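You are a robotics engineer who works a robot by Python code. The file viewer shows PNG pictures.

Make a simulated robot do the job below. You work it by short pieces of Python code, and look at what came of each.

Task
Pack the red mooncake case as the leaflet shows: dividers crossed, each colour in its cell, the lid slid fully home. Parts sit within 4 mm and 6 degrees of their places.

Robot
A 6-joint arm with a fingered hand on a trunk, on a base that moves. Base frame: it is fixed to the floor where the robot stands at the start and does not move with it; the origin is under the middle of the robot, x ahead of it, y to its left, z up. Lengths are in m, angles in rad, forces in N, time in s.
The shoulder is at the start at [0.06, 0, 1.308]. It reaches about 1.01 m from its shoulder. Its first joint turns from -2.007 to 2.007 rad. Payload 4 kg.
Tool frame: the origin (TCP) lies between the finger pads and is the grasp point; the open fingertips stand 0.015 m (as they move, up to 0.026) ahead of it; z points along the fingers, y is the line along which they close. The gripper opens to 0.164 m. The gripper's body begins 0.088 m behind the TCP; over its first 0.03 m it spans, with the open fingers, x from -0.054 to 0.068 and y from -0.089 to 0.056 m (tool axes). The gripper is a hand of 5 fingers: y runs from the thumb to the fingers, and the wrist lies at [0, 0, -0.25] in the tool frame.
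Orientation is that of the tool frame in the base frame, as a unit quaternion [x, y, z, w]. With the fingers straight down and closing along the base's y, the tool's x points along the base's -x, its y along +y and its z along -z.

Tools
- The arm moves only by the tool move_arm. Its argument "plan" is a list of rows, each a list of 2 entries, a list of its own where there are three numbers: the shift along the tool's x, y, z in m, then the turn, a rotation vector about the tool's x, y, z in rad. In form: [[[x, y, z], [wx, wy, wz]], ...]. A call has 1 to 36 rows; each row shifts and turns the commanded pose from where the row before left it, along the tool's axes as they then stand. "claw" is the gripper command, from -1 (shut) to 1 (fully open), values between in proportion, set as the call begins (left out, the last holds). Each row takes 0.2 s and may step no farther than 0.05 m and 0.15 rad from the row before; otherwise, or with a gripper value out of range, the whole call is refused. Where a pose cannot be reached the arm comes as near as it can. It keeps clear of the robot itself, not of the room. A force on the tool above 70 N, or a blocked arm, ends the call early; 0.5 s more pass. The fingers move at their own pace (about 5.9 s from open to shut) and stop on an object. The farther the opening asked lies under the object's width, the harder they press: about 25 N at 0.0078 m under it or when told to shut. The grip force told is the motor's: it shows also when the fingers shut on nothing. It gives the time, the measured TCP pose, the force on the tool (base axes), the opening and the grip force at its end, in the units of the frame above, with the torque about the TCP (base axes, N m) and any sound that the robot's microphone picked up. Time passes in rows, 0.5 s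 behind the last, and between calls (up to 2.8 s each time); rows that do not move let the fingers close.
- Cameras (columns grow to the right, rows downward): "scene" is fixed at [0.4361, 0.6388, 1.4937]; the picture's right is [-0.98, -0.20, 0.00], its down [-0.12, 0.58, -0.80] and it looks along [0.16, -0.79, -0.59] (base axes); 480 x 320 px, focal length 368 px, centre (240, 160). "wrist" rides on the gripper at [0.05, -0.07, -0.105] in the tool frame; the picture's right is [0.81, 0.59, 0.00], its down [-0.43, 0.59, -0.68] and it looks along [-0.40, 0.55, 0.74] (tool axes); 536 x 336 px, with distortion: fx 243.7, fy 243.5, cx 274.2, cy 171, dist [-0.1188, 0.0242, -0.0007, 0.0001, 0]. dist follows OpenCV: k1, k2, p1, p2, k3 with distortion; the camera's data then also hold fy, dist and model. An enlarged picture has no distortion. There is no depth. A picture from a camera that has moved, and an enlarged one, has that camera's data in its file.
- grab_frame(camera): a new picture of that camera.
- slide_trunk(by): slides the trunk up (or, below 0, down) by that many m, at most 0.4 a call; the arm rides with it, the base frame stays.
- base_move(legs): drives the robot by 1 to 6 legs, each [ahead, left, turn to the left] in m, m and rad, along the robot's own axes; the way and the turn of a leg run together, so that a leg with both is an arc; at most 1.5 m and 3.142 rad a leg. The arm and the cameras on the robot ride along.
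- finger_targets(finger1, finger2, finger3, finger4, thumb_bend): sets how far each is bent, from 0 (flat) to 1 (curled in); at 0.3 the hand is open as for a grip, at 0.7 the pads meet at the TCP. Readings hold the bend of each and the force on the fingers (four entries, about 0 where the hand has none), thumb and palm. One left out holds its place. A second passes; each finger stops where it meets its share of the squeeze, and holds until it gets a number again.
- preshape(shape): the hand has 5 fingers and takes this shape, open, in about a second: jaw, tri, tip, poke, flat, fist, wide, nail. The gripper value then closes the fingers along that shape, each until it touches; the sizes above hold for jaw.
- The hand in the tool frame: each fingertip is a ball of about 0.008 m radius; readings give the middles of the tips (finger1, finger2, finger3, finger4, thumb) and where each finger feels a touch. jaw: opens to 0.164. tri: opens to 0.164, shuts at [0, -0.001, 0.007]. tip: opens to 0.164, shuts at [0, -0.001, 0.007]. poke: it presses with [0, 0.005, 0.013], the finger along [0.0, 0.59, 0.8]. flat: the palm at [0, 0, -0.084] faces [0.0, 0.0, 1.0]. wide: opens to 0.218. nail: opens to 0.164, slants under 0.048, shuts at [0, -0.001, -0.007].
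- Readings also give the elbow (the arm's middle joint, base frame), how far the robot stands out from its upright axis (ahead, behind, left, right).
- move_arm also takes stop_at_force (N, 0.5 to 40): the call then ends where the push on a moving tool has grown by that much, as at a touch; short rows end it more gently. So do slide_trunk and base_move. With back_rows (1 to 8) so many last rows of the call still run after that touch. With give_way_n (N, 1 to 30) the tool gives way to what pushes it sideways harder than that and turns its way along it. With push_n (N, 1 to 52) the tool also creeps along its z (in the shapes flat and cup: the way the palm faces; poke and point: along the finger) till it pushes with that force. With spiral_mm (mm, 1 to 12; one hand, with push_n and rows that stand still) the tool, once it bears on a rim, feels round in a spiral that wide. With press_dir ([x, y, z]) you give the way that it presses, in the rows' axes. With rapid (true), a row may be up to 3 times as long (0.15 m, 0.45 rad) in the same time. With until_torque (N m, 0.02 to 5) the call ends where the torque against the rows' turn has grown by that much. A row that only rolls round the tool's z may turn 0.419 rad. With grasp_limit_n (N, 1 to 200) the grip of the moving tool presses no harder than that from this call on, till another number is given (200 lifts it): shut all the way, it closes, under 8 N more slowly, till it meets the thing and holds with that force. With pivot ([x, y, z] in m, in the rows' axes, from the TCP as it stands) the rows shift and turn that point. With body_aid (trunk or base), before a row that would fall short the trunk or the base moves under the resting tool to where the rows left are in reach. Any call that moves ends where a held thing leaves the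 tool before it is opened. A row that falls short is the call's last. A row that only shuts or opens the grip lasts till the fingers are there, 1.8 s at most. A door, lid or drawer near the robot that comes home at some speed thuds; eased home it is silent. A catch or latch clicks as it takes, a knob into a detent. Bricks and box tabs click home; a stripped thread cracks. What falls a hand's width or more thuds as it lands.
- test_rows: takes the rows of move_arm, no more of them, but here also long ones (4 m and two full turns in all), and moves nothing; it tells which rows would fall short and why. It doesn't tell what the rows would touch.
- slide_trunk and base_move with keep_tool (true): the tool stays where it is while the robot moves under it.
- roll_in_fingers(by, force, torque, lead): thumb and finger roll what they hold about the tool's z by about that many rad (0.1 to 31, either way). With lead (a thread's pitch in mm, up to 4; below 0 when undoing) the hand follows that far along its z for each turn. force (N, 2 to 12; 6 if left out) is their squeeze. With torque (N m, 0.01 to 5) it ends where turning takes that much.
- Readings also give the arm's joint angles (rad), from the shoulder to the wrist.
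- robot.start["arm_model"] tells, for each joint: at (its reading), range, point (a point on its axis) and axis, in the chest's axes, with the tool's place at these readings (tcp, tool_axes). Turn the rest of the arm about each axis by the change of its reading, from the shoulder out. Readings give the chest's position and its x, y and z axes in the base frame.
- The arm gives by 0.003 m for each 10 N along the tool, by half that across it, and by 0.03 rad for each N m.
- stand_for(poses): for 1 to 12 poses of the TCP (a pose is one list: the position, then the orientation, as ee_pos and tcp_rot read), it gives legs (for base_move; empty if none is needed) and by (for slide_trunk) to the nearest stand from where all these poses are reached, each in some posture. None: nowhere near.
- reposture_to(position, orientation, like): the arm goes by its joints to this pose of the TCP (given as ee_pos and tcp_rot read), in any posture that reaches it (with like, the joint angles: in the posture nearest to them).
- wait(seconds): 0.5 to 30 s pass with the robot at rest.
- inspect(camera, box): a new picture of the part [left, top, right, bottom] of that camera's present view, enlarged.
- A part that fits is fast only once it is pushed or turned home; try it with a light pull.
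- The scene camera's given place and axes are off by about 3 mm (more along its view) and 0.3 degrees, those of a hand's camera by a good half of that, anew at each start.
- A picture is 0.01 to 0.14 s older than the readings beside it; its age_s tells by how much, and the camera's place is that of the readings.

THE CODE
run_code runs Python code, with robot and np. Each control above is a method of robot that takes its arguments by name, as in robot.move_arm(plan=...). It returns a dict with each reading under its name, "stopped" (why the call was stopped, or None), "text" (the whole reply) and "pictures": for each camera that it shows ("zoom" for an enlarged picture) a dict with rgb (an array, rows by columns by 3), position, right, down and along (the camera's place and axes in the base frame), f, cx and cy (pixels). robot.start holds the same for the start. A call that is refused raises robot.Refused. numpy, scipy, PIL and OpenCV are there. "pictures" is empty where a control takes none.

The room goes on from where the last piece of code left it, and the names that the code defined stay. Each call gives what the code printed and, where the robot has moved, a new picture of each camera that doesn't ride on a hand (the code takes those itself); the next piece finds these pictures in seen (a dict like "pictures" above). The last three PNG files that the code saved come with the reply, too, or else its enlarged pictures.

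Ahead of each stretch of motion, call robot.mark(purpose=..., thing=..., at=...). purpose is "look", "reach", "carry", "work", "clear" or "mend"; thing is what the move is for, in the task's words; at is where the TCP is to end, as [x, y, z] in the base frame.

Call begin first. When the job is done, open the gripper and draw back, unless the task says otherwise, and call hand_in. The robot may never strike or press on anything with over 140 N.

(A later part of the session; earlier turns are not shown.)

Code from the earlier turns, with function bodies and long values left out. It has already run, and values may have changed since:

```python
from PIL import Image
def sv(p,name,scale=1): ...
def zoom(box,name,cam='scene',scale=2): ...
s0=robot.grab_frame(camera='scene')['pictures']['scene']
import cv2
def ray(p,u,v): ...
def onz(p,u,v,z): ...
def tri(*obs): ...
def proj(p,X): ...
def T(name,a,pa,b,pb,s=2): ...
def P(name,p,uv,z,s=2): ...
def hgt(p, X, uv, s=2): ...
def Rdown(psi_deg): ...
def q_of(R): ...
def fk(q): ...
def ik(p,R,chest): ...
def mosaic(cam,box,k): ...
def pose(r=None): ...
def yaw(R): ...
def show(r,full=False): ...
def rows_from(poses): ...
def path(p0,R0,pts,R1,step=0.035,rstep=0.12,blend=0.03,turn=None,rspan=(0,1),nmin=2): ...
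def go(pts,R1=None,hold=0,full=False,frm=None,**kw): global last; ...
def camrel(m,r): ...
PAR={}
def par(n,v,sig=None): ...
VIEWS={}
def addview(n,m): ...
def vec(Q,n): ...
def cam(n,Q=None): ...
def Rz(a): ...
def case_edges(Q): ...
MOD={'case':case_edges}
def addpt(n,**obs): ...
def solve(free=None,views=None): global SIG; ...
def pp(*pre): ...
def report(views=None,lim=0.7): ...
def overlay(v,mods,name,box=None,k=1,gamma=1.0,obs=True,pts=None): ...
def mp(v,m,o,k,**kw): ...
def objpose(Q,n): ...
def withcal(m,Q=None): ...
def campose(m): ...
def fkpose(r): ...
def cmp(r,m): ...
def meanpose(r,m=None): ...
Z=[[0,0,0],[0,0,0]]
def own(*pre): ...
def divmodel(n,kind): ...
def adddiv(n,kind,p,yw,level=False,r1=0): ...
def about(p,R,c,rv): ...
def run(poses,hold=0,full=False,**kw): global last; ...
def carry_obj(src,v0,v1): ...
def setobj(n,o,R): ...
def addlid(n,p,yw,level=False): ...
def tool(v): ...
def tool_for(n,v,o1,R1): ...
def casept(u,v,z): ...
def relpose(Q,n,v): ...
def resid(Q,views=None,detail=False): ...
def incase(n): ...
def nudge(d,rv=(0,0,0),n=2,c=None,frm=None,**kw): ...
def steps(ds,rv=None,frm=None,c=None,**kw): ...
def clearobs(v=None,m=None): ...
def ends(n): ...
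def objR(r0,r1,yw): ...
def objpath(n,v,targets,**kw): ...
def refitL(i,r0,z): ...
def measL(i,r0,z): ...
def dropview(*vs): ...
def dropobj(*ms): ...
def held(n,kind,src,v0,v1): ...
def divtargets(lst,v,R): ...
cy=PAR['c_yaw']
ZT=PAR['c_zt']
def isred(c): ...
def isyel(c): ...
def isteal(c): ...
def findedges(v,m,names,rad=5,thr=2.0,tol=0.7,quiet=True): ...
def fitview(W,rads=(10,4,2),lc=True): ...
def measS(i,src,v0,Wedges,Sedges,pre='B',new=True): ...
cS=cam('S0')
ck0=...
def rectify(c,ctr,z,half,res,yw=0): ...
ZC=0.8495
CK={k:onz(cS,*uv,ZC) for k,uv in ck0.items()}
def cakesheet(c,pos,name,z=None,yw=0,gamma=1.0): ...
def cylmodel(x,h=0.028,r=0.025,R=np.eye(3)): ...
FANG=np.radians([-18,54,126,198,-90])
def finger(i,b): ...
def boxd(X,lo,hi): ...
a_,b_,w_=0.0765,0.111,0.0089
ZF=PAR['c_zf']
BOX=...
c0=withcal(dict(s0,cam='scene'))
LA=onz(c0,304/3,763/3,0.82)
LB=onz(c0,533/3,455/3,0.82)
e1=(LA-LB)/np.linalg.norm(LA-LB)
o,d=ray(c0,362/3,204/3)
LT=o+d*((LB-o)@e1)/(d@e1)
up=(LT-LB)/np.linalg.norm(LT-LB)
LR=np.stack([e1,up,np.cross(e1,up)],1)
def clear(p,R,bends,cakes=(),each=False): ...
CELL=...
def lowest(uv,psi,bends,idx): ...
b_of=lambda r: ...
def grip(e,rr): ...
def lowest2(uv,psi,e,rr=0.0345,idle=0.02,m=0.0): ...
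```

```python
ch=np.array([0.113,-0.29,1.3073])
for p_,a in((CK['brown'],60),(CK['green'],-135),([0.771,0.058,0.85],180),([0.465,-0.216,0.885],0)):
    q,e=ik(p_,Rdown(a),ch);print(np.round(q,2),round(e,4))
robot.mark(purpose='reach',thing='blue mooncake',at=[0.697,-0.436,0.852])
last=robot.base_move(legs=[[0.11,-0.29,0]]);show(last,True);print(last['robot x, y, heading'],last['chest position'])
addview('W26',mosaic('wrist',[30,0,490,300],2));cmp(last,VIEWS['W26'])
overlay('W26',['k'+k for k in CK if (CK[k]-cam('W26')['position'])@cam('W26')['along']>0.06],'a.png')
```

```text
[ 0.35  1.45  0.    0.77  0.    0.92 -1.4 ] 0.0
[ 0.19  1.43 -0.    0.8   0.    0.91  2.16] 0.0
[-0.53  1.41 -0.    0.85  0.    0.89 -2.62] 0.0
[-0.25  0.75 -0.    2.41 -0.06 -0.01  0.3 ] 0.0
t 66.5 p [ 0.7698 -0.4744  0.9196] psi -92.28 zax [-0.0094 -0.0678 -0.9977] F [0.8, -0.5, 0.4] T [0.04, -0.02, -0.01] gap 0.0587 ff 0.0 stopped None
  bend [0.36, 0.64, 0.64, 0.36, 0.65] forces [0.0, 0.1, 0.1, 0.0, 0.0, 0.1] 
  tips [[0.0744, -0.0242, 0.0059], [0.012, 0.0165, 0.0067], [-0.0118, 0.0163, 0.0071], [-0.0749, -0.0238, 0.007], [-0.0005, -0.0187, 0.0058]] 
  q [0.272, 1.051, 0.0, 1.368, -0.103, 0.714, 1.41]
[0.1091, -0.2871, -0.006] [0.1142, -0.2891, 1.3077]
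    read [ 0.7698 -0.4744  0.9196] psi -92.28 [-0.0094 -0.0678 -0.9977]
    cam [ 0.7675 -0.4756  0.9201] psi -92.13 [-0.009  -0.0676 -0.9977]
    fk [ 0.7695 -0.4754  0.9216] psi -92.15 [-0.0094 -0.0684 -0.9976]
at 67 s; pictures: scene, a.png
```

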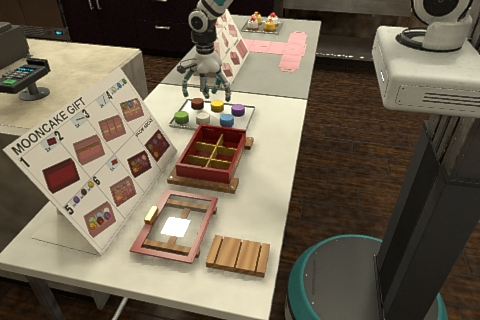

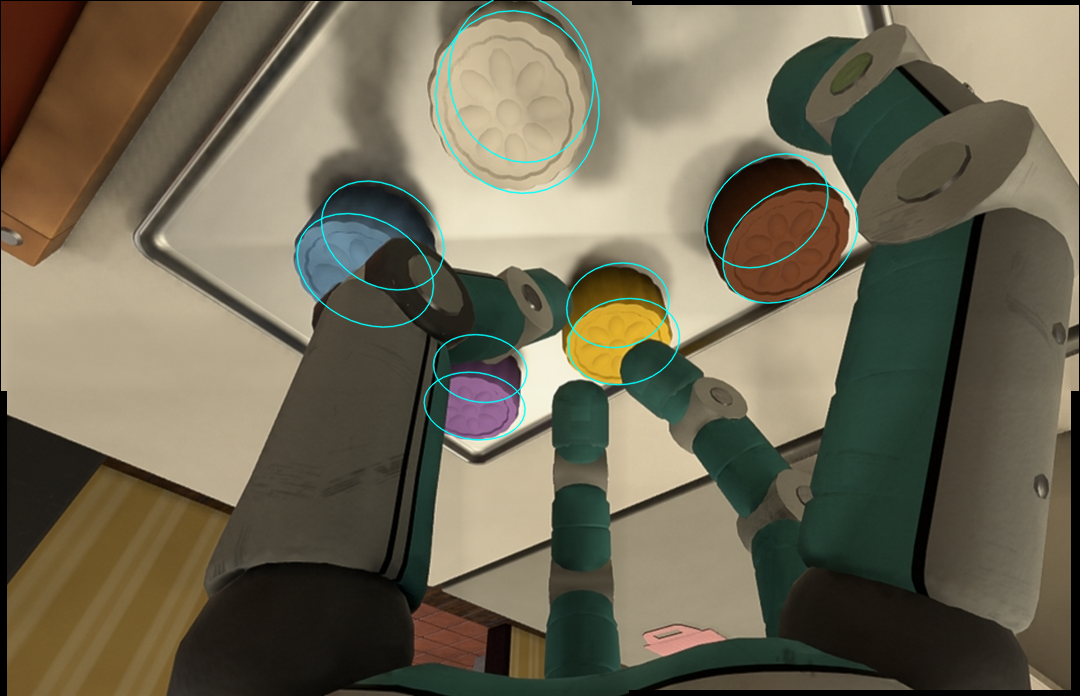

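```python
dropview('W26')
PH=dict(brown=-6,yellow=14,purple=8,green=-14,white=13,blue=-6)
PLACE=dict(blue=-125,green=-136.4,white=133.6,purple=39,brown=60,yellow=-42)
left=dict(CK)
for k in PLACE:
    left.pop(k);o=[]
    for j in range(-3,4):
        ps=PLACE[k]+PH[k]+45*j;p=CK[k]+[0,0,0.0015]
        o.append((round(ps),[int(1e3*min(clear(p,Rdown(ps),[i,0.545,0.545,i,0.545],left.values(),True)[idx].min() for i in(0,0.13))) for idx in([1,2,4],[0,3])]))
    print(k,o)
claw_of=lambda gap:gap/0.082-1
go([CK['blue']+[0,0,0.038]],Rdown(-131),claw=claw_of(0.064),step=0.008,rstep=0.06,full=True)
addview('W27',mosaic('wrist',[130,40,420,240],3));cmp(last,VIEWS['W27'])
overlay('W27',['kblue'],'a.png')
```

```text
blue [(-266, [11, 5]), (-221, [28, -2]), (-176, [7, -12]), (-131, [3, -4]), (-86, [4, 6]), (-41, [3, -12]), (4, [19, -11])]
green [(-285, [30, 1]), (-240, [8, 4]), (-195, [0, 0]), (-150, [-1, 53]), (-105, [10, 16]), (-60, [26, 2]), (-15, [5, 5])]
white [(12, [44, -12]), (57, [27, -3]), (102, [31, 1]), (147, [32, -3]), (192, [27, -3]), (237, [22, -2]), (282, [19, 64])]
purple [(-88, [23, 19]), (-43, [1, 66]), (2, [9, 65]), (47, [6, 46]), (92, [42, -2]), (137, [18, 30]), (182, [7, 56])]
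brown [(-81, [35, 2]), (-36, [14, 27]), (9, [1, 56]), (54, [28, 8]), (99, [20, 18]), (144, [-3, 66]), (189, [6, 86])]
yellow [(-163, [167, 68]), (-118, [136, 104]), (-73, [131, 147]), (-28, [159, 71]), (17, [140, 91]), (62, [125, 169]), (107, [128, 196])]
t 69.7 p [ 0.6943 -0.4375  0.8876] psi -130.86 zax [ 0.0037 -0.0014 -1.    ] F [-0.3, 0.2, -0.2] T [0.01, -0.04, -0.01] gap 0.0643 ff 0.1 stopped None
  bend [0.0, 0.55, 0.54, 0.0, 0.54] forces [0.0, 0.0, 0.0, 0.0, 0.0, 0.0] 
  tips [[0.112, -0.0365, -0.0111], [0.023, 0.0322, 0.0062], [-0.0239, 0.0328, 0.0071], [-0.11, -0.0363, -0.0088], [0.0006, -0.04, 0.0065]] 
  q [0.271, 0.97, 0.0, 1.667, -0.003, 0.499, 2.012]
  extra {"joints allow a turn about the tool's z of": [0.873, -4.887]}
    read [ 0.6943 -0.4375  0.8876] psi -130.86 [ 0.0037 -0.0014 -1.    ]
    cam [ 0.6941 -0.4379  0.8856] psi -130.93 [ 0.0026 -0.0057 -1.    ]
    fk [ 0.6959 -0.4366  0.8897] psi -130.89 [ 0.0036 -0.0038 -1.    ]
at 70 s; pictures: scene, a.png
```

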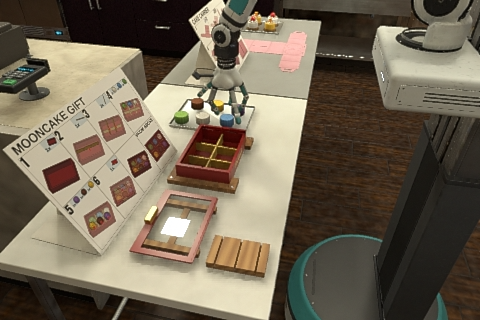

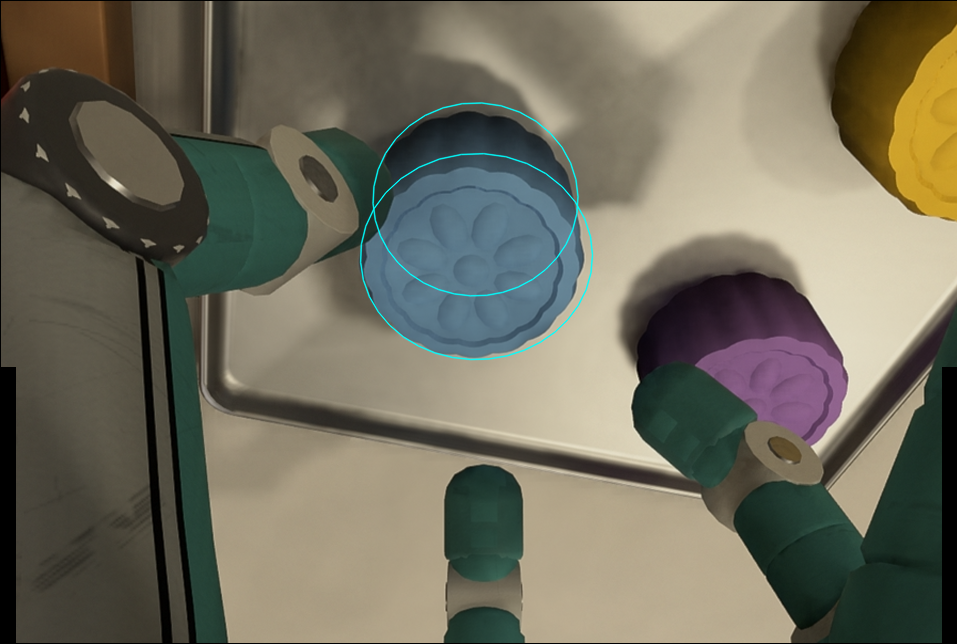

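```python
left=dict(CK);left.pop('blue')
for ps in(-141,-136,-131,-126,-121,-116,-111):
    print(ps,[np.round(1e3*clear(CK['blue']+[0,0,0.0015],Rdown(ps),[i,0.545,0.545,i,0.545],left.values(),True)) for i in(0,0.05,0.13)])
print(tri((cS,*ck0['blue']),(cam('W27'),471,269)))
```

```text
-141 [array([ 15.,   2.,  46., -12.,  22.]), array([ 18.,   2.,  46., -11.,  22.]), array([15.,  2., 46., -5., 22.])]
-136 [array([ 18.,   2.,  43., -10.,  25.]), array([20.,  2., 43., -7., 25.]), array([22.,  2., 43., -1., 25.])]
-131 [array([23.,  3., 39., -5., 29.]), array([21.,  3., 39., -2., 29.]), array([16.,  3., 39.,  4., 29.])]
-126 [array([20.,  5., 35.,  1., 33.]), array([16.,  5., 35.,  4., 33.]), array([10.,  5., 35.,  9., 33.])]
-121 [array([15.,  8., 31.,  8., 37.]), array([11.,  8., 31., 11., 37.]), array([ 4.,  8., 31., 15., 37.])]
-116 [array([11., 11., 26., 15., 40.]), array([ 7., 11., 26., 18., 40.]), array([-0., 11., 26., 22., 40.])]
-111 [array([ 9., 15., 22., 23., 41.]), array([ 4., 15., 22., 25., 41.]), array([-3., 15., 22., 29., 41.])]
(array([ 0.6968, -0.4347,  0.8502]), [np.float64(2.7294522122896496e-05), np.float64(2.7294522122654766e-05)])
at 70 s; pictures: none, as the robot has not moved
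```

```python
go([CK['blue']+[0,0.0005,0.0015]],Rdown(-122.5),frm=meanpose(last,VIEWS['W27']),step=0.012,rstep=0.05,rspan=(0,0.6))
dropview('W27')
last=robot.move_arm(plan=[Z],claw=claw_of(0.045),grasp_limit_n=9);show(last,True)
addview('W28',mosaic('wrist',[130,40,420,240],3));cmp(last,VIEWS['W28'])
addview('S28',mosaic('scene',[185,80,265,135],6))
overlay('W28',['kblue'],'a.png');overlay('S28',['kblue'],'b.png',k=2)
```

```text
t 71.3 p [ 0.6985 -0.4352  0.8519] psi -122.74 zax [-0.0052  0.0036 -1.    ] F [0.3, -0.4, -0.1] T [-0.01, 0.02, -0.01] gap 0.0643 ff 0.0 stopped None
  extra {"joints allow a turn about the tool's z of": [1.047, -4.887]}
t 72.8 p [ 0.6985 -0.4352  0.852 ] psi -122.74 zax [-0.0033  0.003  -1.    ] F [-0.7, 1.1, -0.5] T [-0.01, 0.01, 0.01] gap 0.0475 ff 9.3 stopped None
  bend [0.15, 0.6, 0.59, 0.16, 0.58] forces [0.0, 3.6, 4.3, 0.0, 6.5, 0.1] 
  tips [[0.1033, -0.033, -0.0024], [0.0163, 0.0231, 0.0054], [-0.0181, 0.0242, 0.006], [-0.1018, -0.0332, -0.0011], [0.0, -0.0305, 0.0059]] 
  q [0.269, 1.065, 0.0, 1.602, 0.005, 0.478, 1.864]
  extra {'mean force': [0.06, 0.08, 0.01], 'touch': [None, [0.0148, 0.0183, 0.006], [-0.0149, 0.0188, 0.0061], None, [-0.0016, -0.0247, 0.0067]], "joints allow a turn about the tool's z of": [1.047, -4.887]}
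    read [ 0.6985 -0.4352  0.852 ] psi -122.74 [-0.0033  0.003  -1.    ]
    cam [ 0.698  -0.4343  0.8516] psi -122.71 [-0.004   0.0015 -1.    ]
    fk [ 0.6985 -0.4352  0.8524] psi -122.70 [-0.0041  0.0023 -1.    ]
at 73 s; pictures: scene, a.png, b.png
```

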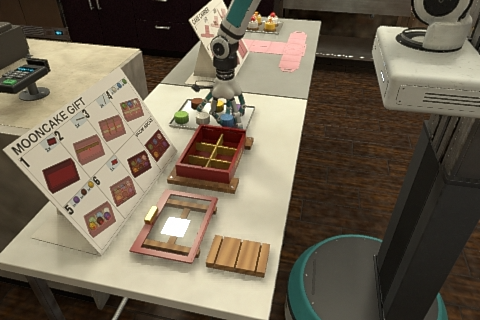

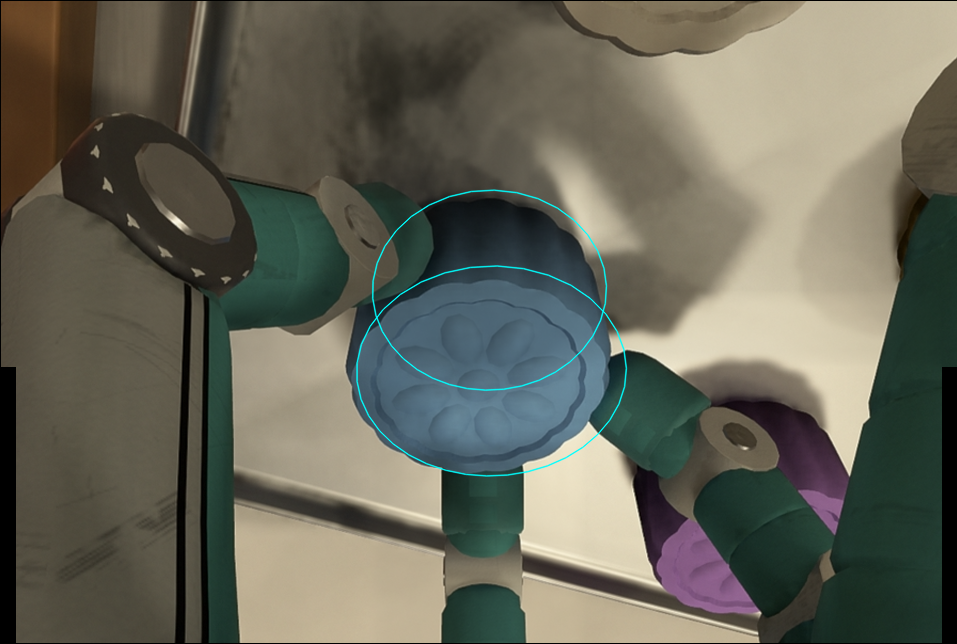

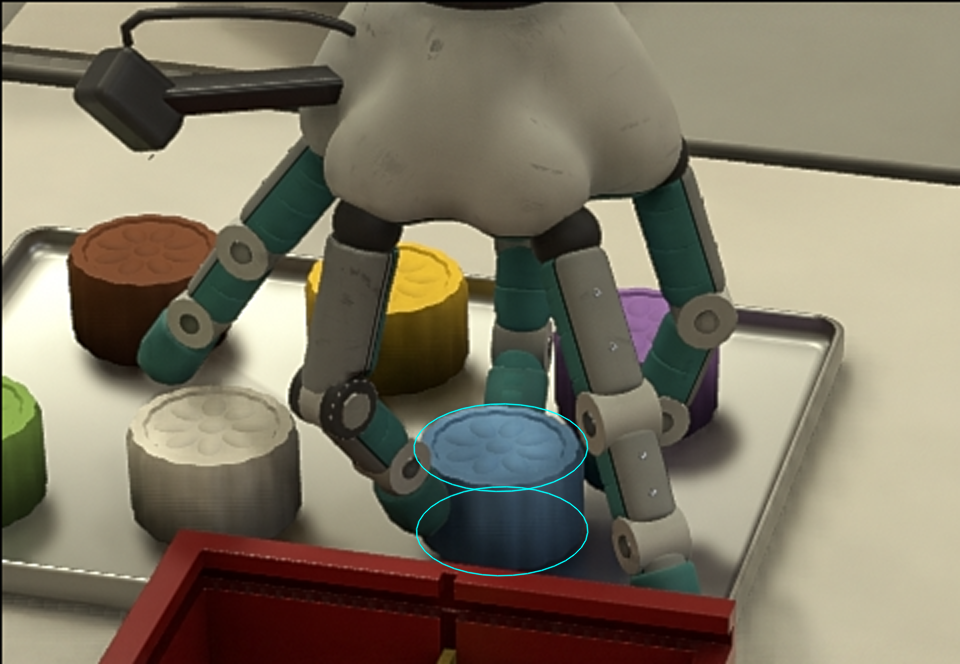

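```python
def toolcam(v):
    c=cam(v);p,R=tool(v);return dict(c,position=R.T@(c['position']-p),right=R.T@c['right'],down=R.T@c['down'],along=R.T@c['along'])
tc=toolcam('W28');print(tc['position'])
def joint(tc,uv,i,lat):
    er=np.array([np.cos(FANG[i]),np.sin(FANG[i]),0]);el=np.array([-er[1],er[0],0]);o,d=ray(tc,*uv);X=o+d*(lat-o@el)/(d@el);return round(X@er,4),round(X[2],4)
print('thumb dip',joint(tc,(364,226),4,0.0085),'pip',joint(tc,(185,192),4,0.0088),'f2 dip',joint(tc,(739,436),1,-0.0083))
print('model',finger(4,0.59)[0][[0,8,16]],finger(1,0.6)[0][[0,8,16]])
X,e=tri((cam('W28'),478,384),(cam('S28'),498/2,447/2));p,R=tool('W28');print(X,e,R.T@(X-p))
def lowest3(uv,psi,idles=(0,0.08,0.16),b=0.575):
    R=Rdown(psi)
    for z in np.arange(0.890,0.86,-0.001):
        if min(clear(casept(*uv,z),R,[i,b,b,i,b]) for i in idles)<0: return int(round((z+0.001)*1e3))-800
    return 60
rng=list(range(-140,-84,3));print(rng)
for idl in((0,),(0.16,),(0.3,),(0.4,)): print(idl,[lowest3((0.0338,0),ps,idl) for ps in rng])
```

```text
[ 0.0484 -0.0702 -0.1037]
thumb dip (np.float64(0.0407), np.float64(-0.0121)) pip (np.float64(0.0617), np.float64(-0.0385)) f2 dip (np.float64(0.0459), np.float64(-0.0069))
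model [[ 0.     -0.0304  0.007 ]
 [ 0.     -0.0389 -0.0104]
 [ 0.     -0.0544 -0.0364]] [[ 0.0166  0.0229  0.007 ]
 [ 0.0251  0.0346 -0.006 ]
 [ 0.0341  0.0469 -0.0361]]
[ 0.6973 -0.4331  0.851 ] [np.float64(3.434484102912586e-05), np.float64(3.43448410289078e-05)] [-0.0012 -0.0006  0.0006]
[-140, -137, -134, -131, -128, -125, -122, -119, -116, -113, -110, -107, -104, -101, -98, -95, -92, -89, -86]
(0,) [81, 78, 75, 71, 70, 68, 74, 80, 81, 81, 81, 80, 79, 77, 74, 71, 75, 77, 79]
(0.16,) [81, 78, 75, 70, 68, 68, 68, 68, 68, 68, 68, 68, 68, 68, 68, 71, 75, 77, 79]
(0.3,) [81, 78, 75, 70, 68, 68, 68, 68, 68, 68, 68, 68, 68, 68, 68, 71, 75, 77, 79]
(0.4,) [81, 78, 75, 70, 68, 68, 68, 68, 68, 68, 68, 68, 68, 68, 68, 71, 75, 77, 79]
at 73 s; pictures: none, as the robot has not moved
```

```python
def finger(i,b):
    bs=[0,0.15,0.3,0.36,0.59,0.64,0.7];th=i==4;I=lambda v:np.interp(b,bs,v)
    tip=(I([0.118,0.1078,0.09,0.078,0.0305,0.020,0.008]),I([-0.0105,-0.002,0.007,0.007,0.006,0.007,0.007]))
    dip=(I([0.104,0.095,0.086,0.080]+([0.0407,0.030,0.019] if th else [0.047,0.0365,0.026])),I([-0.025,-0.018,-0.012,-0.012]+([-0.012,-0.010,-0.009] if th else [-0.007,-0.005,-0.004])))
    pip=(I([0.080,0.071,0.070,0.070]+([0.061,0.051,0.044] if th else [0.064,0.056,0.05])),I([-0.05,-0.043,-0.043,-0.043,-0.038,-0.035,-0.035]))
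    J=np.array([tip,dip,pip,(0.043,-0.088)]);J=np.c_[J[:,0]*np.cos(FANG[i]),J[:,0]*np.sin(FANG[i]),J[:,1]]
    t=np.linspace(0,1,8)[:,None]
    return np.vstack([J[k]+t*(J[k+1]-J[k]) for k in range(3)]),np.r_[np.linspace(0.008,0.009,8),np.full(8,0.0095),np.full(8,0.0105)]
INH=np.array([-0.0012,-0.0006,0.0006])
def cake_carry(k,uv,psi,i,zh=0.887,inh=np.zeros(3),turn=None):
    R1=Rdown(psi);pt=casept(*uv,zh)-R1@(inh*[1,1,0])
    robot.mark(purpose='carry',thing=k+' mooncake',at=[float(pt[0]),float(pt[1]),0.87])
    p,R=meanpose(last)
    go([[p[0],p[1],0.925],[pt[0],pt[1],0.925],pt],R1,frm=(p,R),step=0.025,blend=0.025,rspan=(0.12,0.85),hold=1,full=True,turn=turn)
    look(i,inh)
def look(i,inh):
    W,S=f'W{i}',f'S{i}'
    addview(W,mosaic('wrist',[30,0,490,300],3));addview(S,mosaic('scene',[165,105,260,195],6))
    fitview(W,lc=False);p,R=tool(W);CK['held']=p+R@inh;MOD['kheld']=lambda Q:cylmodel(CK['held'])
    print('tool in case',np.round(1e3*Rz(-cy)@(p-casept(0,0,0)),1),'cake',np.round(1e3*Rz(-cy)@(CK['held']-casept(0,0,0)),1),'read',np.round(1e3*Rz(-cy)@(meanpose(last)[0]-casept(0,0,0)),1))
    overlay(W,['case','kheld'],'a.png',gamma=0.7);overlay(S,['kheld'],'b.png',k=2)
dropview('W28','S28')
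cake_carry('blue',(0.0344,0),-116.5,29,inh=INH)
```

```text
t 76.5 p [ 0.7214 -0.2232  0.8862] psi -116.24 zax [ 0.0009  0.0039 -1.    ] F [0.4, 0.8, -0.9] T [0.01, 0.01, -0.01] gap 0.0463 ff 6.9 stopped None
  bend [0.26, 0.6, 0.59, 0.26, 0.59] forces [0.0, 3.2, 3.7, 0.0, 5.5, 0.0] 
  tips [[0.0898, -0.0294, 0.0048], [0.0169, 0.024, 0.0063], [-0.0175, 0.0248, 0.0062], [-0.0894, -0.0294, 0.0041], [0.0, -0.0305, 0.0059]] 
  q [-0.12, 0.993, 0.0, 1.623, 0.009, 0.524, 2.138]
  extra {'touch': [None, [0.0142, 0.019, 0.0056], [-0.0149, 0.0191, 0.0063], None, [-0.0013, -0.0233, 0.0054]], "joints allow a turn about the tool's z of": [0.873, -5.061]}
cost 2.8 n 217
cost 5.0 n 469
cost 5.0 n 469
tool in case [ 34.2  -0.5 885.4] cake [ 33.3   0.6 884.8] read [ 33.4  -1.3 886.4]
at 77 s; pictures: scene, a.png, b.png
```

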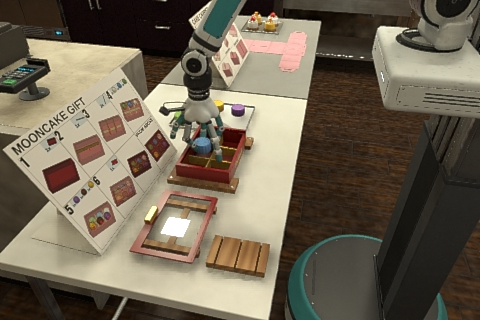

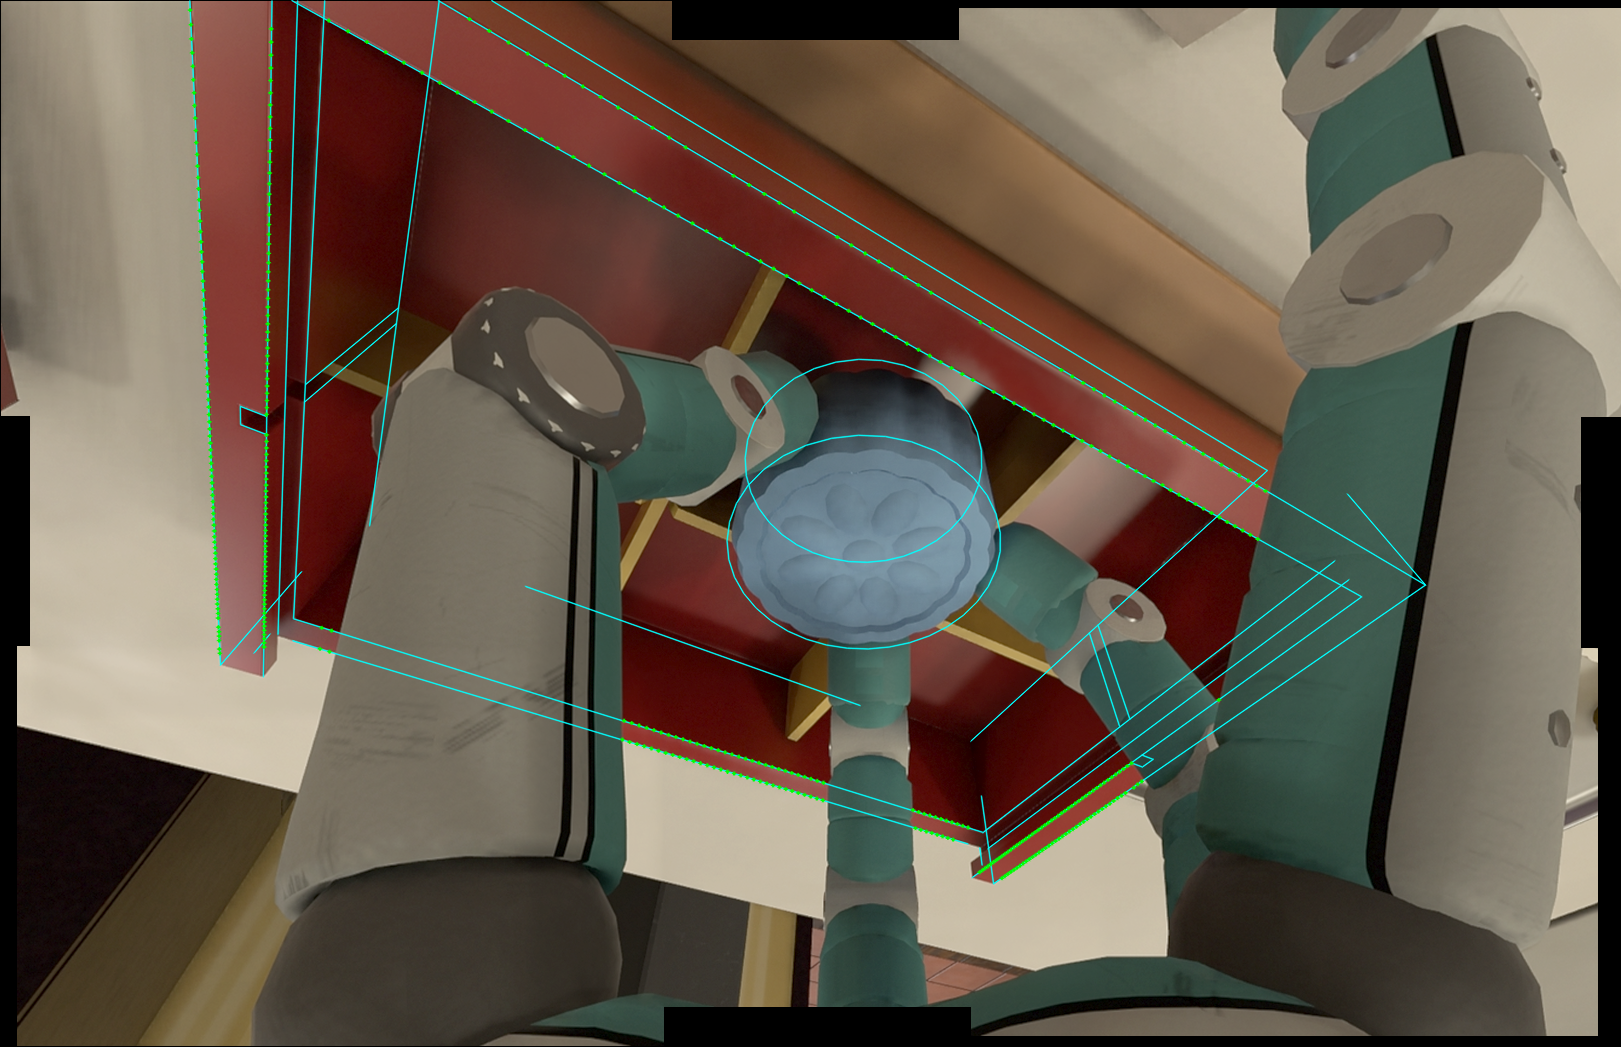

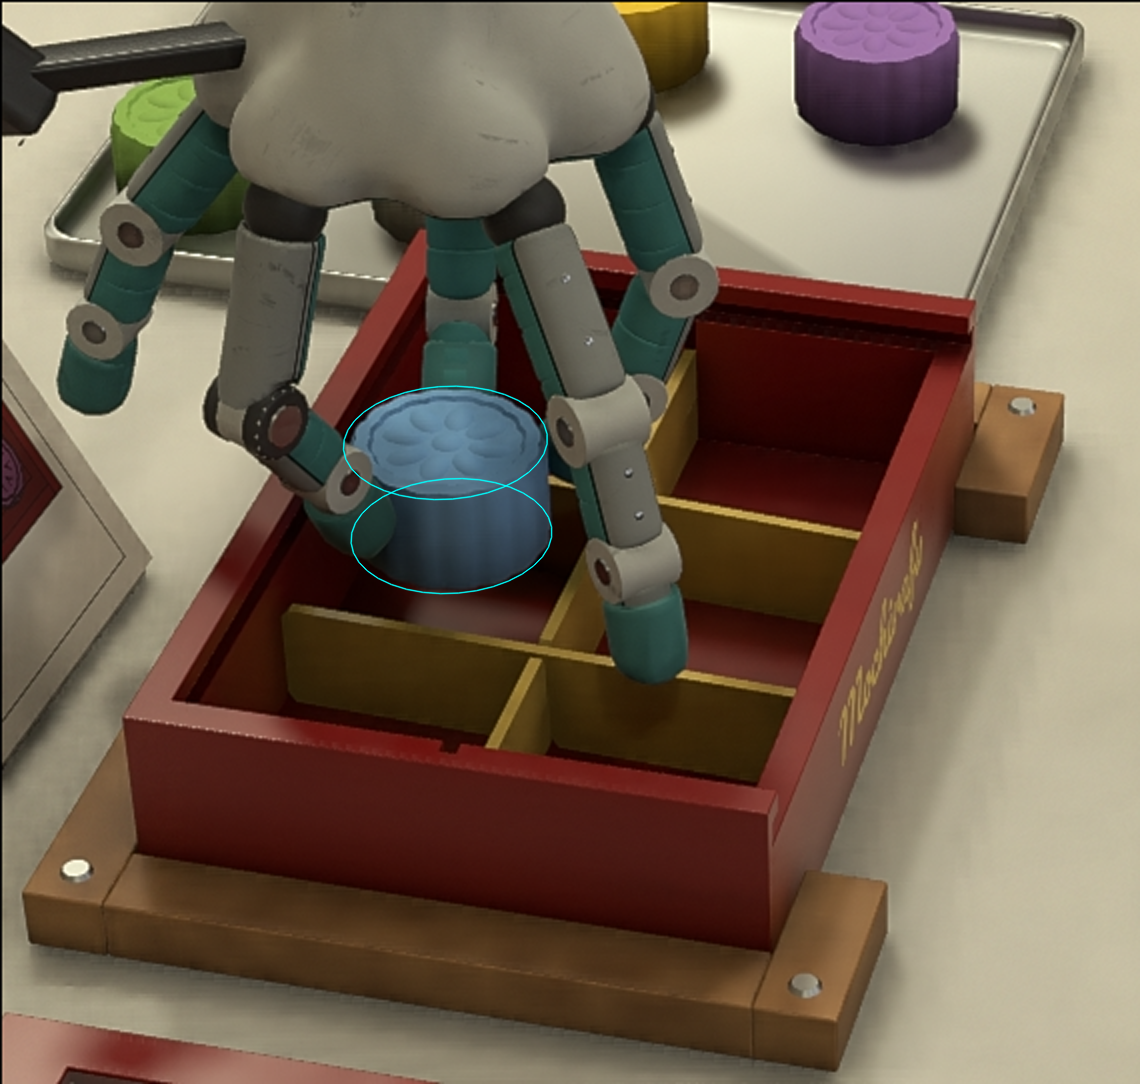

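```python
def cake_down(i,uv,z,inh):
    p,R=tool(f'W{i}');pt=casept(*uv,z)-R@(inh*[1,1,0]);pt[2]=z
    print('clear',np.round(1e3*clear(pt,R,last['bend'],each=True),1),np.round(1e3*clear(pt,R,[last['bend'][0],.565,.565,last['bend'][3],.565],each=True),1))
    d=pt-p;n=int(np.ceil(abs(d[2])/0.0045))+1
    steps([[d[0]*min(1,2*t+0.3),d[1]*min(1,2*t+0.3),d[2]*t] for t in np.sin(np.linspace(0,1,n+1)[1:]*np.pi/2)**1.5],frm=(p,R),stop_at_force=2.5)
cake_down(29,(0.0344,0),0.8682,INH)
look(30,INH)
```

```text
clear [ 6.   2.3  4.  21.6  3.6] [ 6.   1.5  1.9 21.6  1.8]
t 78.0 p [ 0.7221 -0.2236  0.8699] psi -116.13 zax [ 0.0009  0.0039 -1.    ] F [0.7, -0.4, -1.4] T [0.02, -0.05, 0.0] gap 0.0454 ff 2.9 stopped None
  extra {'touch': [None, [0.0139, 0.0195, 0.0067], [-0.015, 0.0193, 0.0075], None, [-0.0013, -0.0242, 0.0068]], "joints allow a turn about the tool's z of": [0.873, -5.061]}
cost 3.1 n 194
cost 5.6 n 439
cost 5.7 n 444
tool in case [ 34.7  -0.5 869.2] cake [ 33.9   0.6 868.6] read [ 34.   -1.5 870.1]
at 78 s; pictures: scene, a.png, b.png
```

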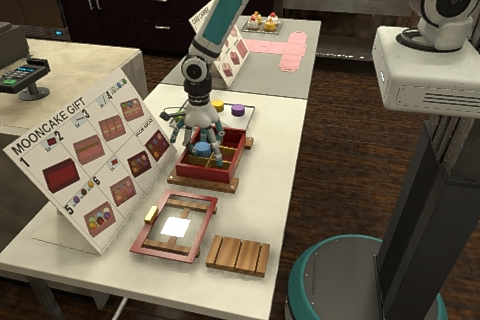

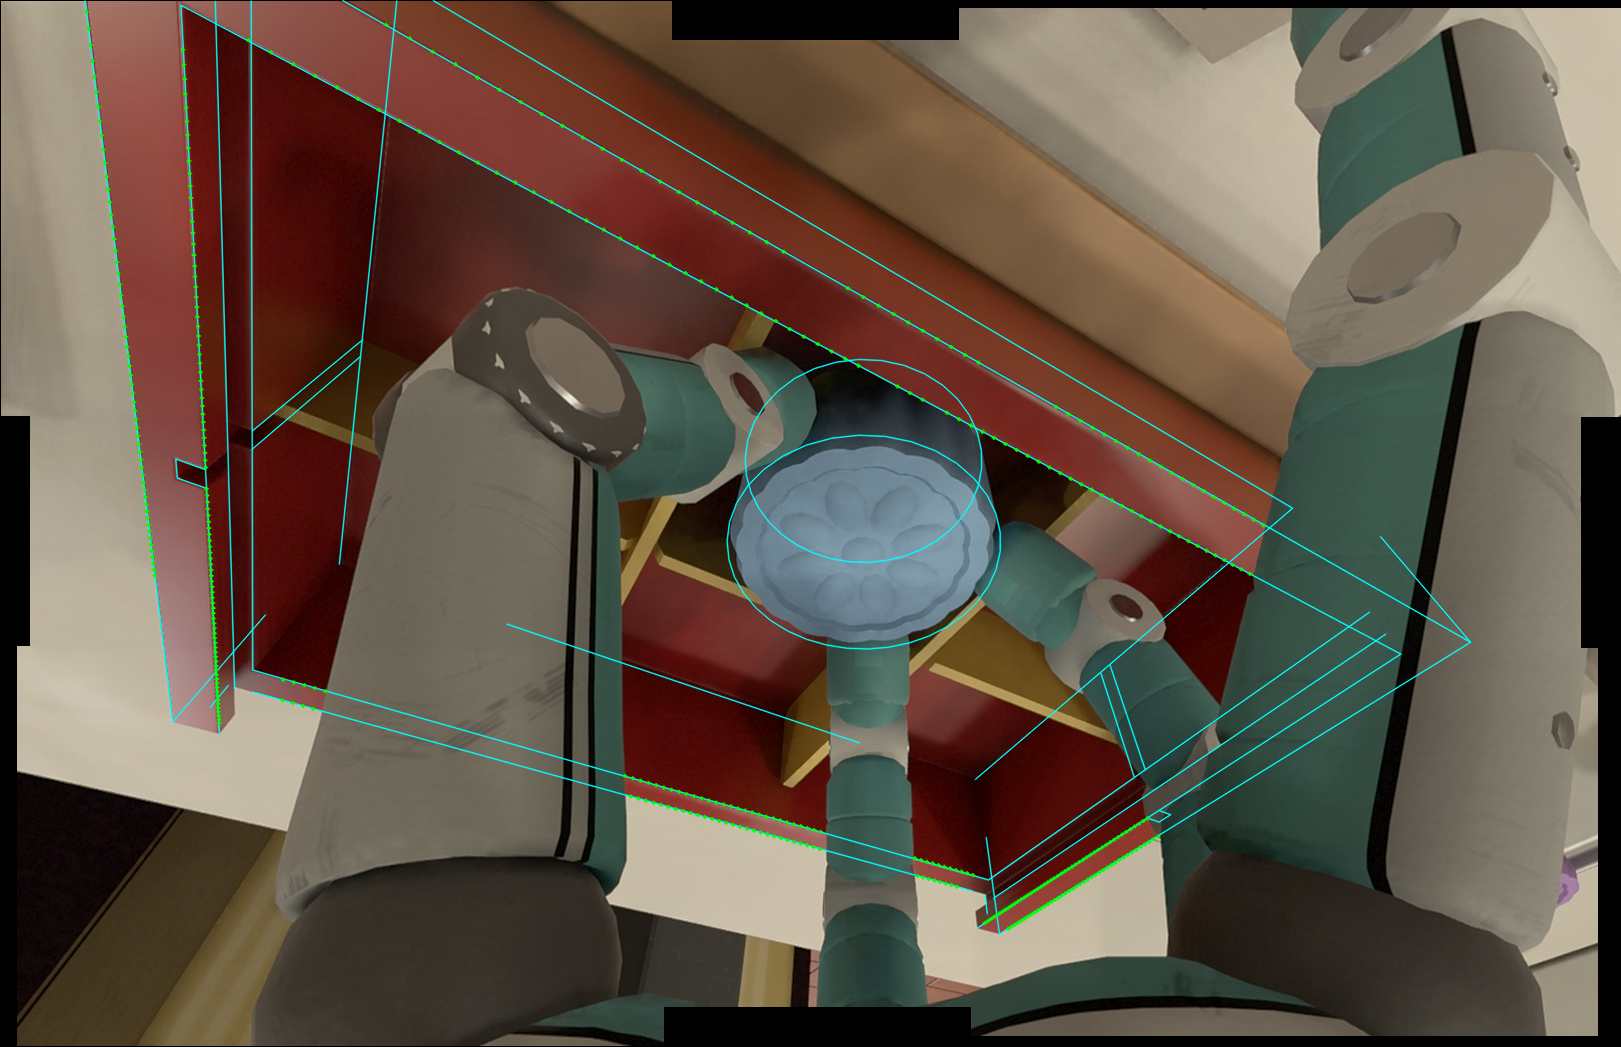

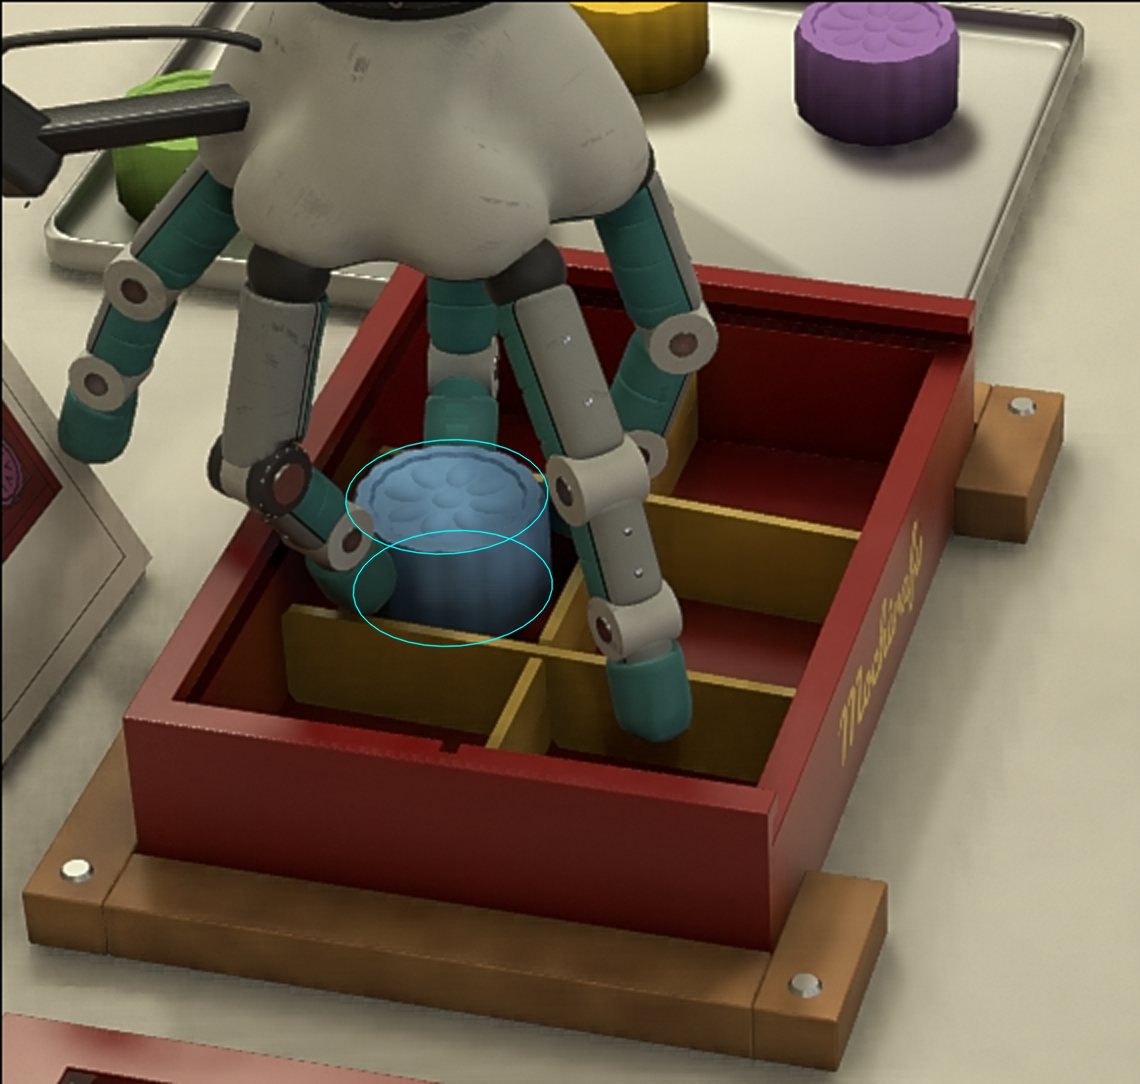

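```python
robot.mark(purpose='clear',thing='blue mooncake',at=[0.722,-0.223,0.92])
last=robot.finger_targets(finger2=0.565,finger3=0.565,thumb_bend=0.565);show(last,True)
def check(i,ks):
    W,S=f'W{i}',f'S{i}'
    addview(W,mosaic('wrist',[30,0,490,300],3));addview(S,mosaic('scene',[165,105,260,195],6));fitview(W,lc=False)
    pos={k:casept(*CELL[k],0.8522) for k in ks}
    cakesheet(cam(W),pos,'x.png',yw=cy,gamma=0.7);A=np.array(Image.open('x.png'));cakesheet(cam(S),pos,'x.png',yw=cy,gamma=0.7);B=np.array(Image.open('x.png'))
    import os;os.remove('x.png');Image.fromarray(np.hstack([A,B]) if len(ks)==1 else np.vstack([A,B])).save('a.png')
dropview('W29','S29','W30','S30')
check(31,['blue'])
```

```text
t 79.0 p [ 0.7222 -0.2236  0.8703] psi -116.13 zax [ 0.0009  0.0039 -1.    ] F [-0.3, 0.2, -1.0] T [0.02, 0.03, 0.0] gap 0.0853 ff 0.1 stopped None
  bend [0.18, 0.56, 0.56, 0.17, 0.56] forces [0.1, 0.0, 0.0, 0.0, 0.0, 0.1] 
  tips [[0.1003, -0.032, -0.0015], [0.0212, 0.0288, 0.0056], [-0.0202, 0.0294, 0.007], [-0.1012, -0.0316, -0.0013], [-0.0001, -0.0368, 0.0064]] 
  q [-0.12, 1.031, 0.0, 1.602, 0.009, 0.506, 2.138]
  extra {'mean force': [0.19, 0.1, 0.06]}
cost 3.2 n 191
cost 6.0 n 436
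cost 6.0 n 443
at 79 s; pictures: scene, a.png
```

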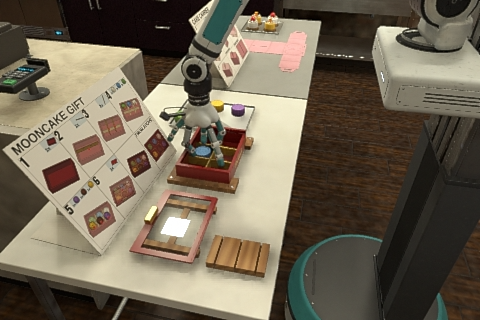

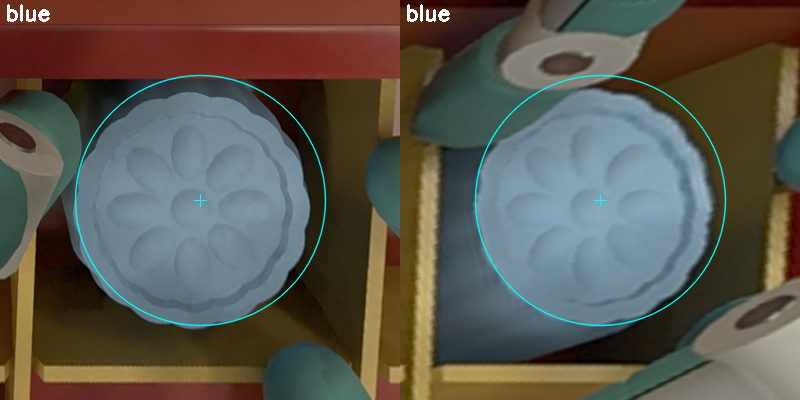

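```python
dropview('W31','S31')
def cake_reach(k,psi,turn=None):
    g=CK[k]+[0,0.0005,0.001]
    print('clear',[np.round(1e3*clear(g,Rdown(psi),[i,0.545,0.545,i,0.545],[CK[j] for j in LEFT if j!=k],True)) for i in(0,0.1)])
    robot.mark(purpose='reach',thing=k+' mooncake',at=list(map(float,g)))
    p,R=meanpose(last)
    go([[p[0],p[1],0.92],[g[0],g[1],0.92],g+[0,0,0.03]],Rdown(psi),frm=(p,R),claw=claw_of(0.064),step=0.027,blend=0.025,rspan=(0.1,0.88),turn=turn)
    go([g],Rdown(psi),frm=meanpose(last),step=0.012,full=True)
    print('off',np.round(1e3*(meanpose(last)[0]-g),1))
def cake_grip(i):
    global last
    last=robot.finger_targets(finger1=0,finger4=0,finger2=0.603,finger3=0.603,thumb_bend=0.607);show(last,True)
    addview(f'W{i}',mosaic('wrist',[130,40,420,240],3));addview(f'S{i}',mosaic('scene',[165,85,255,135],6))
    p,R=tool(f'W{i}');CK['held']=p+R@[0,0,0.001]
    overlay(f'W{i}',['kheld'],'a.png');overlay(f'S{i}',['kheld'],'b.png',k=2)
LEFT=['green','white','purple','brown','yellow']
cake_reach('green',-105)
w=robot.grab_frame(camera='wrist')['pictures']['wrist']; sv(w,'a.png',2)
```

```text
clear [array([119.,  39.,  10.,  17.,  64.]), array([118.,  39.,  10.,  20.,  64.])]
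t 82.3 p [ 0.8577 -0.4225  0.8796] psi -105.17 zax [-0.002   0.0003 -1.    ] F [-0.4, -0.5, 0.9] T [0.01, 0.0, 0.04] gap 0.0628 ff 0.1 stopped None
  extra {"joints allow a turn about the tool's z of": [1.222, -4.538]}
t 83.8 p [ 0.8583 -0.424   0.8619] psi -104.70 zax [-0.0102 -0.0168 -0.9998] F [-1.4, -1.1, 23.4] T [-0.58, 0.66, -0.01] gap 0.0643 ff 0.1 stopped None
  bend [0.0, 0.54, 0.57, 0.0, 0.55] forces [0.0, 0.1, 24.1, 0.0, 0.0, 0.1] 
  tips [[0.1112, -0.0363, -0.0094], [0.0248, 0.0328, 0.0074], [-0.0219, 0.0284, 0.0032], [-0.113, -0.0362, -0.0112], [0.0002, -0.0401, 0.0066]] 
  q [0.185, 1.422, 0.0, 0.787, -0.023, 0.939, 1.653]
  extra {'touch': [None, None, [-0.0211, 0.0272, 0.0117], None, None], "joints allow a turn about the tool's z of": [1.222, -4.538]}
off [ 1.2 -0.7 11.3]
at 84 s; pictures: scene, a.png
```

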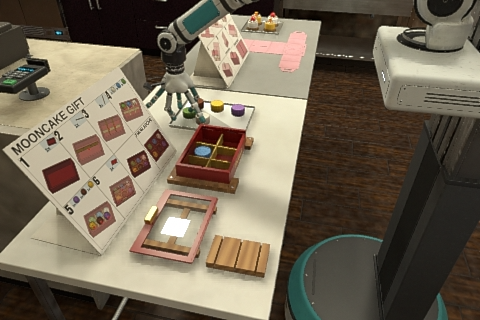

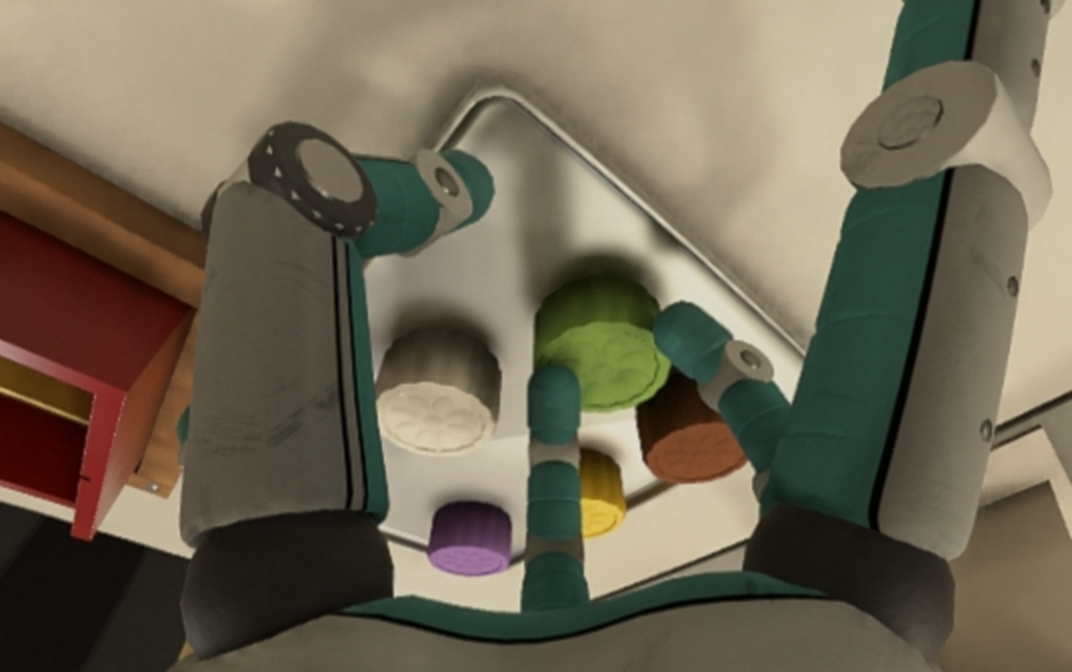

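```python
print(last['text'])
Sx=mosaic('scene',[150,70,255,140],6)
robot.mark(purpose='mend',thing='green mooncake',at=[0.857,-0.423,0.882])
steps([[0,0,z] for z in(0.006,0.015,0.025,0.031)],full=True)
addview('W32',mosaic('wrist',[30,0,490,300],2));addview('S32',mosaic('scene',[150,70,255,140],6))
overlay('W32',['k'+k for k in LEFT],'a.png');overlay('S32',['k'+k for k in LEFT],'b.png',k=2);sv(Sx,'c.png',2)
```

```text
time: 83.8
ee_pos: [0.8583, -0.424, 0.8619]
tcp_rot: [0.992, -0.128, -0.004, 0.009]
force: [-1.4, -1.1, 23.4]
ft_torque: [-0.58, 0.66, -0.01]
finger_gap: 0.0643
finger_force: 0.1
shape: tri
bend: [0.0, 0.54, 0.57, 0.0, 0.55]
finger forces: [0.0, 0.1, 24.1, 0.0, 0.0, 0.1]
fingertips: [[0.1112, -0.0363, -0.0094], [0.0248, 0.0328, 0.0074], [-0.0219, 0.0284, 0.0032], [-0.113, -0.0362, -0.0112], [0.0002, -0.0401, 0.0066]]
touch: [-, -, [-0.0211, 0.0272, 0.0117], -, -]
joint angles: [0.185, 1.422, 0.0, 0.787, -0.023, 0.939, 1.653]
elbow: [0.5197, -0.3543, 1.3224]
joints allow a turn about the tool's z of: [1.222, -4.538]
trunk travel left (down, up): [-0.836, 0.154]
robot x, y, heading: [0.1091, -0.2872, -0.006]
stands out: [0.877, 0.344, 0.308, 0.308]
chest position: [0.1107, -0.2866, 1.3066]
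chest axes: [[1.0, -0.0042, -0.0003], [0.0042, 1.0, -0.0006], [0.0003, 0.0006, 1.0]]
t 85.6 p [ 0.8565 -0.4239  0.8817] psi -104.82 zax [-0.0003 -0.002  -1.    ] F [-0.3, 0.4, -0.7] T [0.0, -0.01, -0.01] gap 0.063 ff 0.0 stopped None
  bend [0.0, 0.54, 0.53, 0.0, 0.55] forces [0.1, 0.0, 0.0, 0.0, 0.0, 0.0] 
  tips [[0.1112, -0.0363, -0.0094], [0.0248, 0.0328, 0.0074], [-0.0245, 0.0343, 0.0069], [-0.113, -0.0362, -0.0112], [0.0002, -0.0401, 0.0066]] 
  q [0.19, 1.34, 0.0, 0.887, 0.0, 0.913, 1.634]
  extra {"joints allow a turn about the tool's z of": [1.222, -4.538]}
at 86 s; pictures: scene, a.png, b.png, c.png
```

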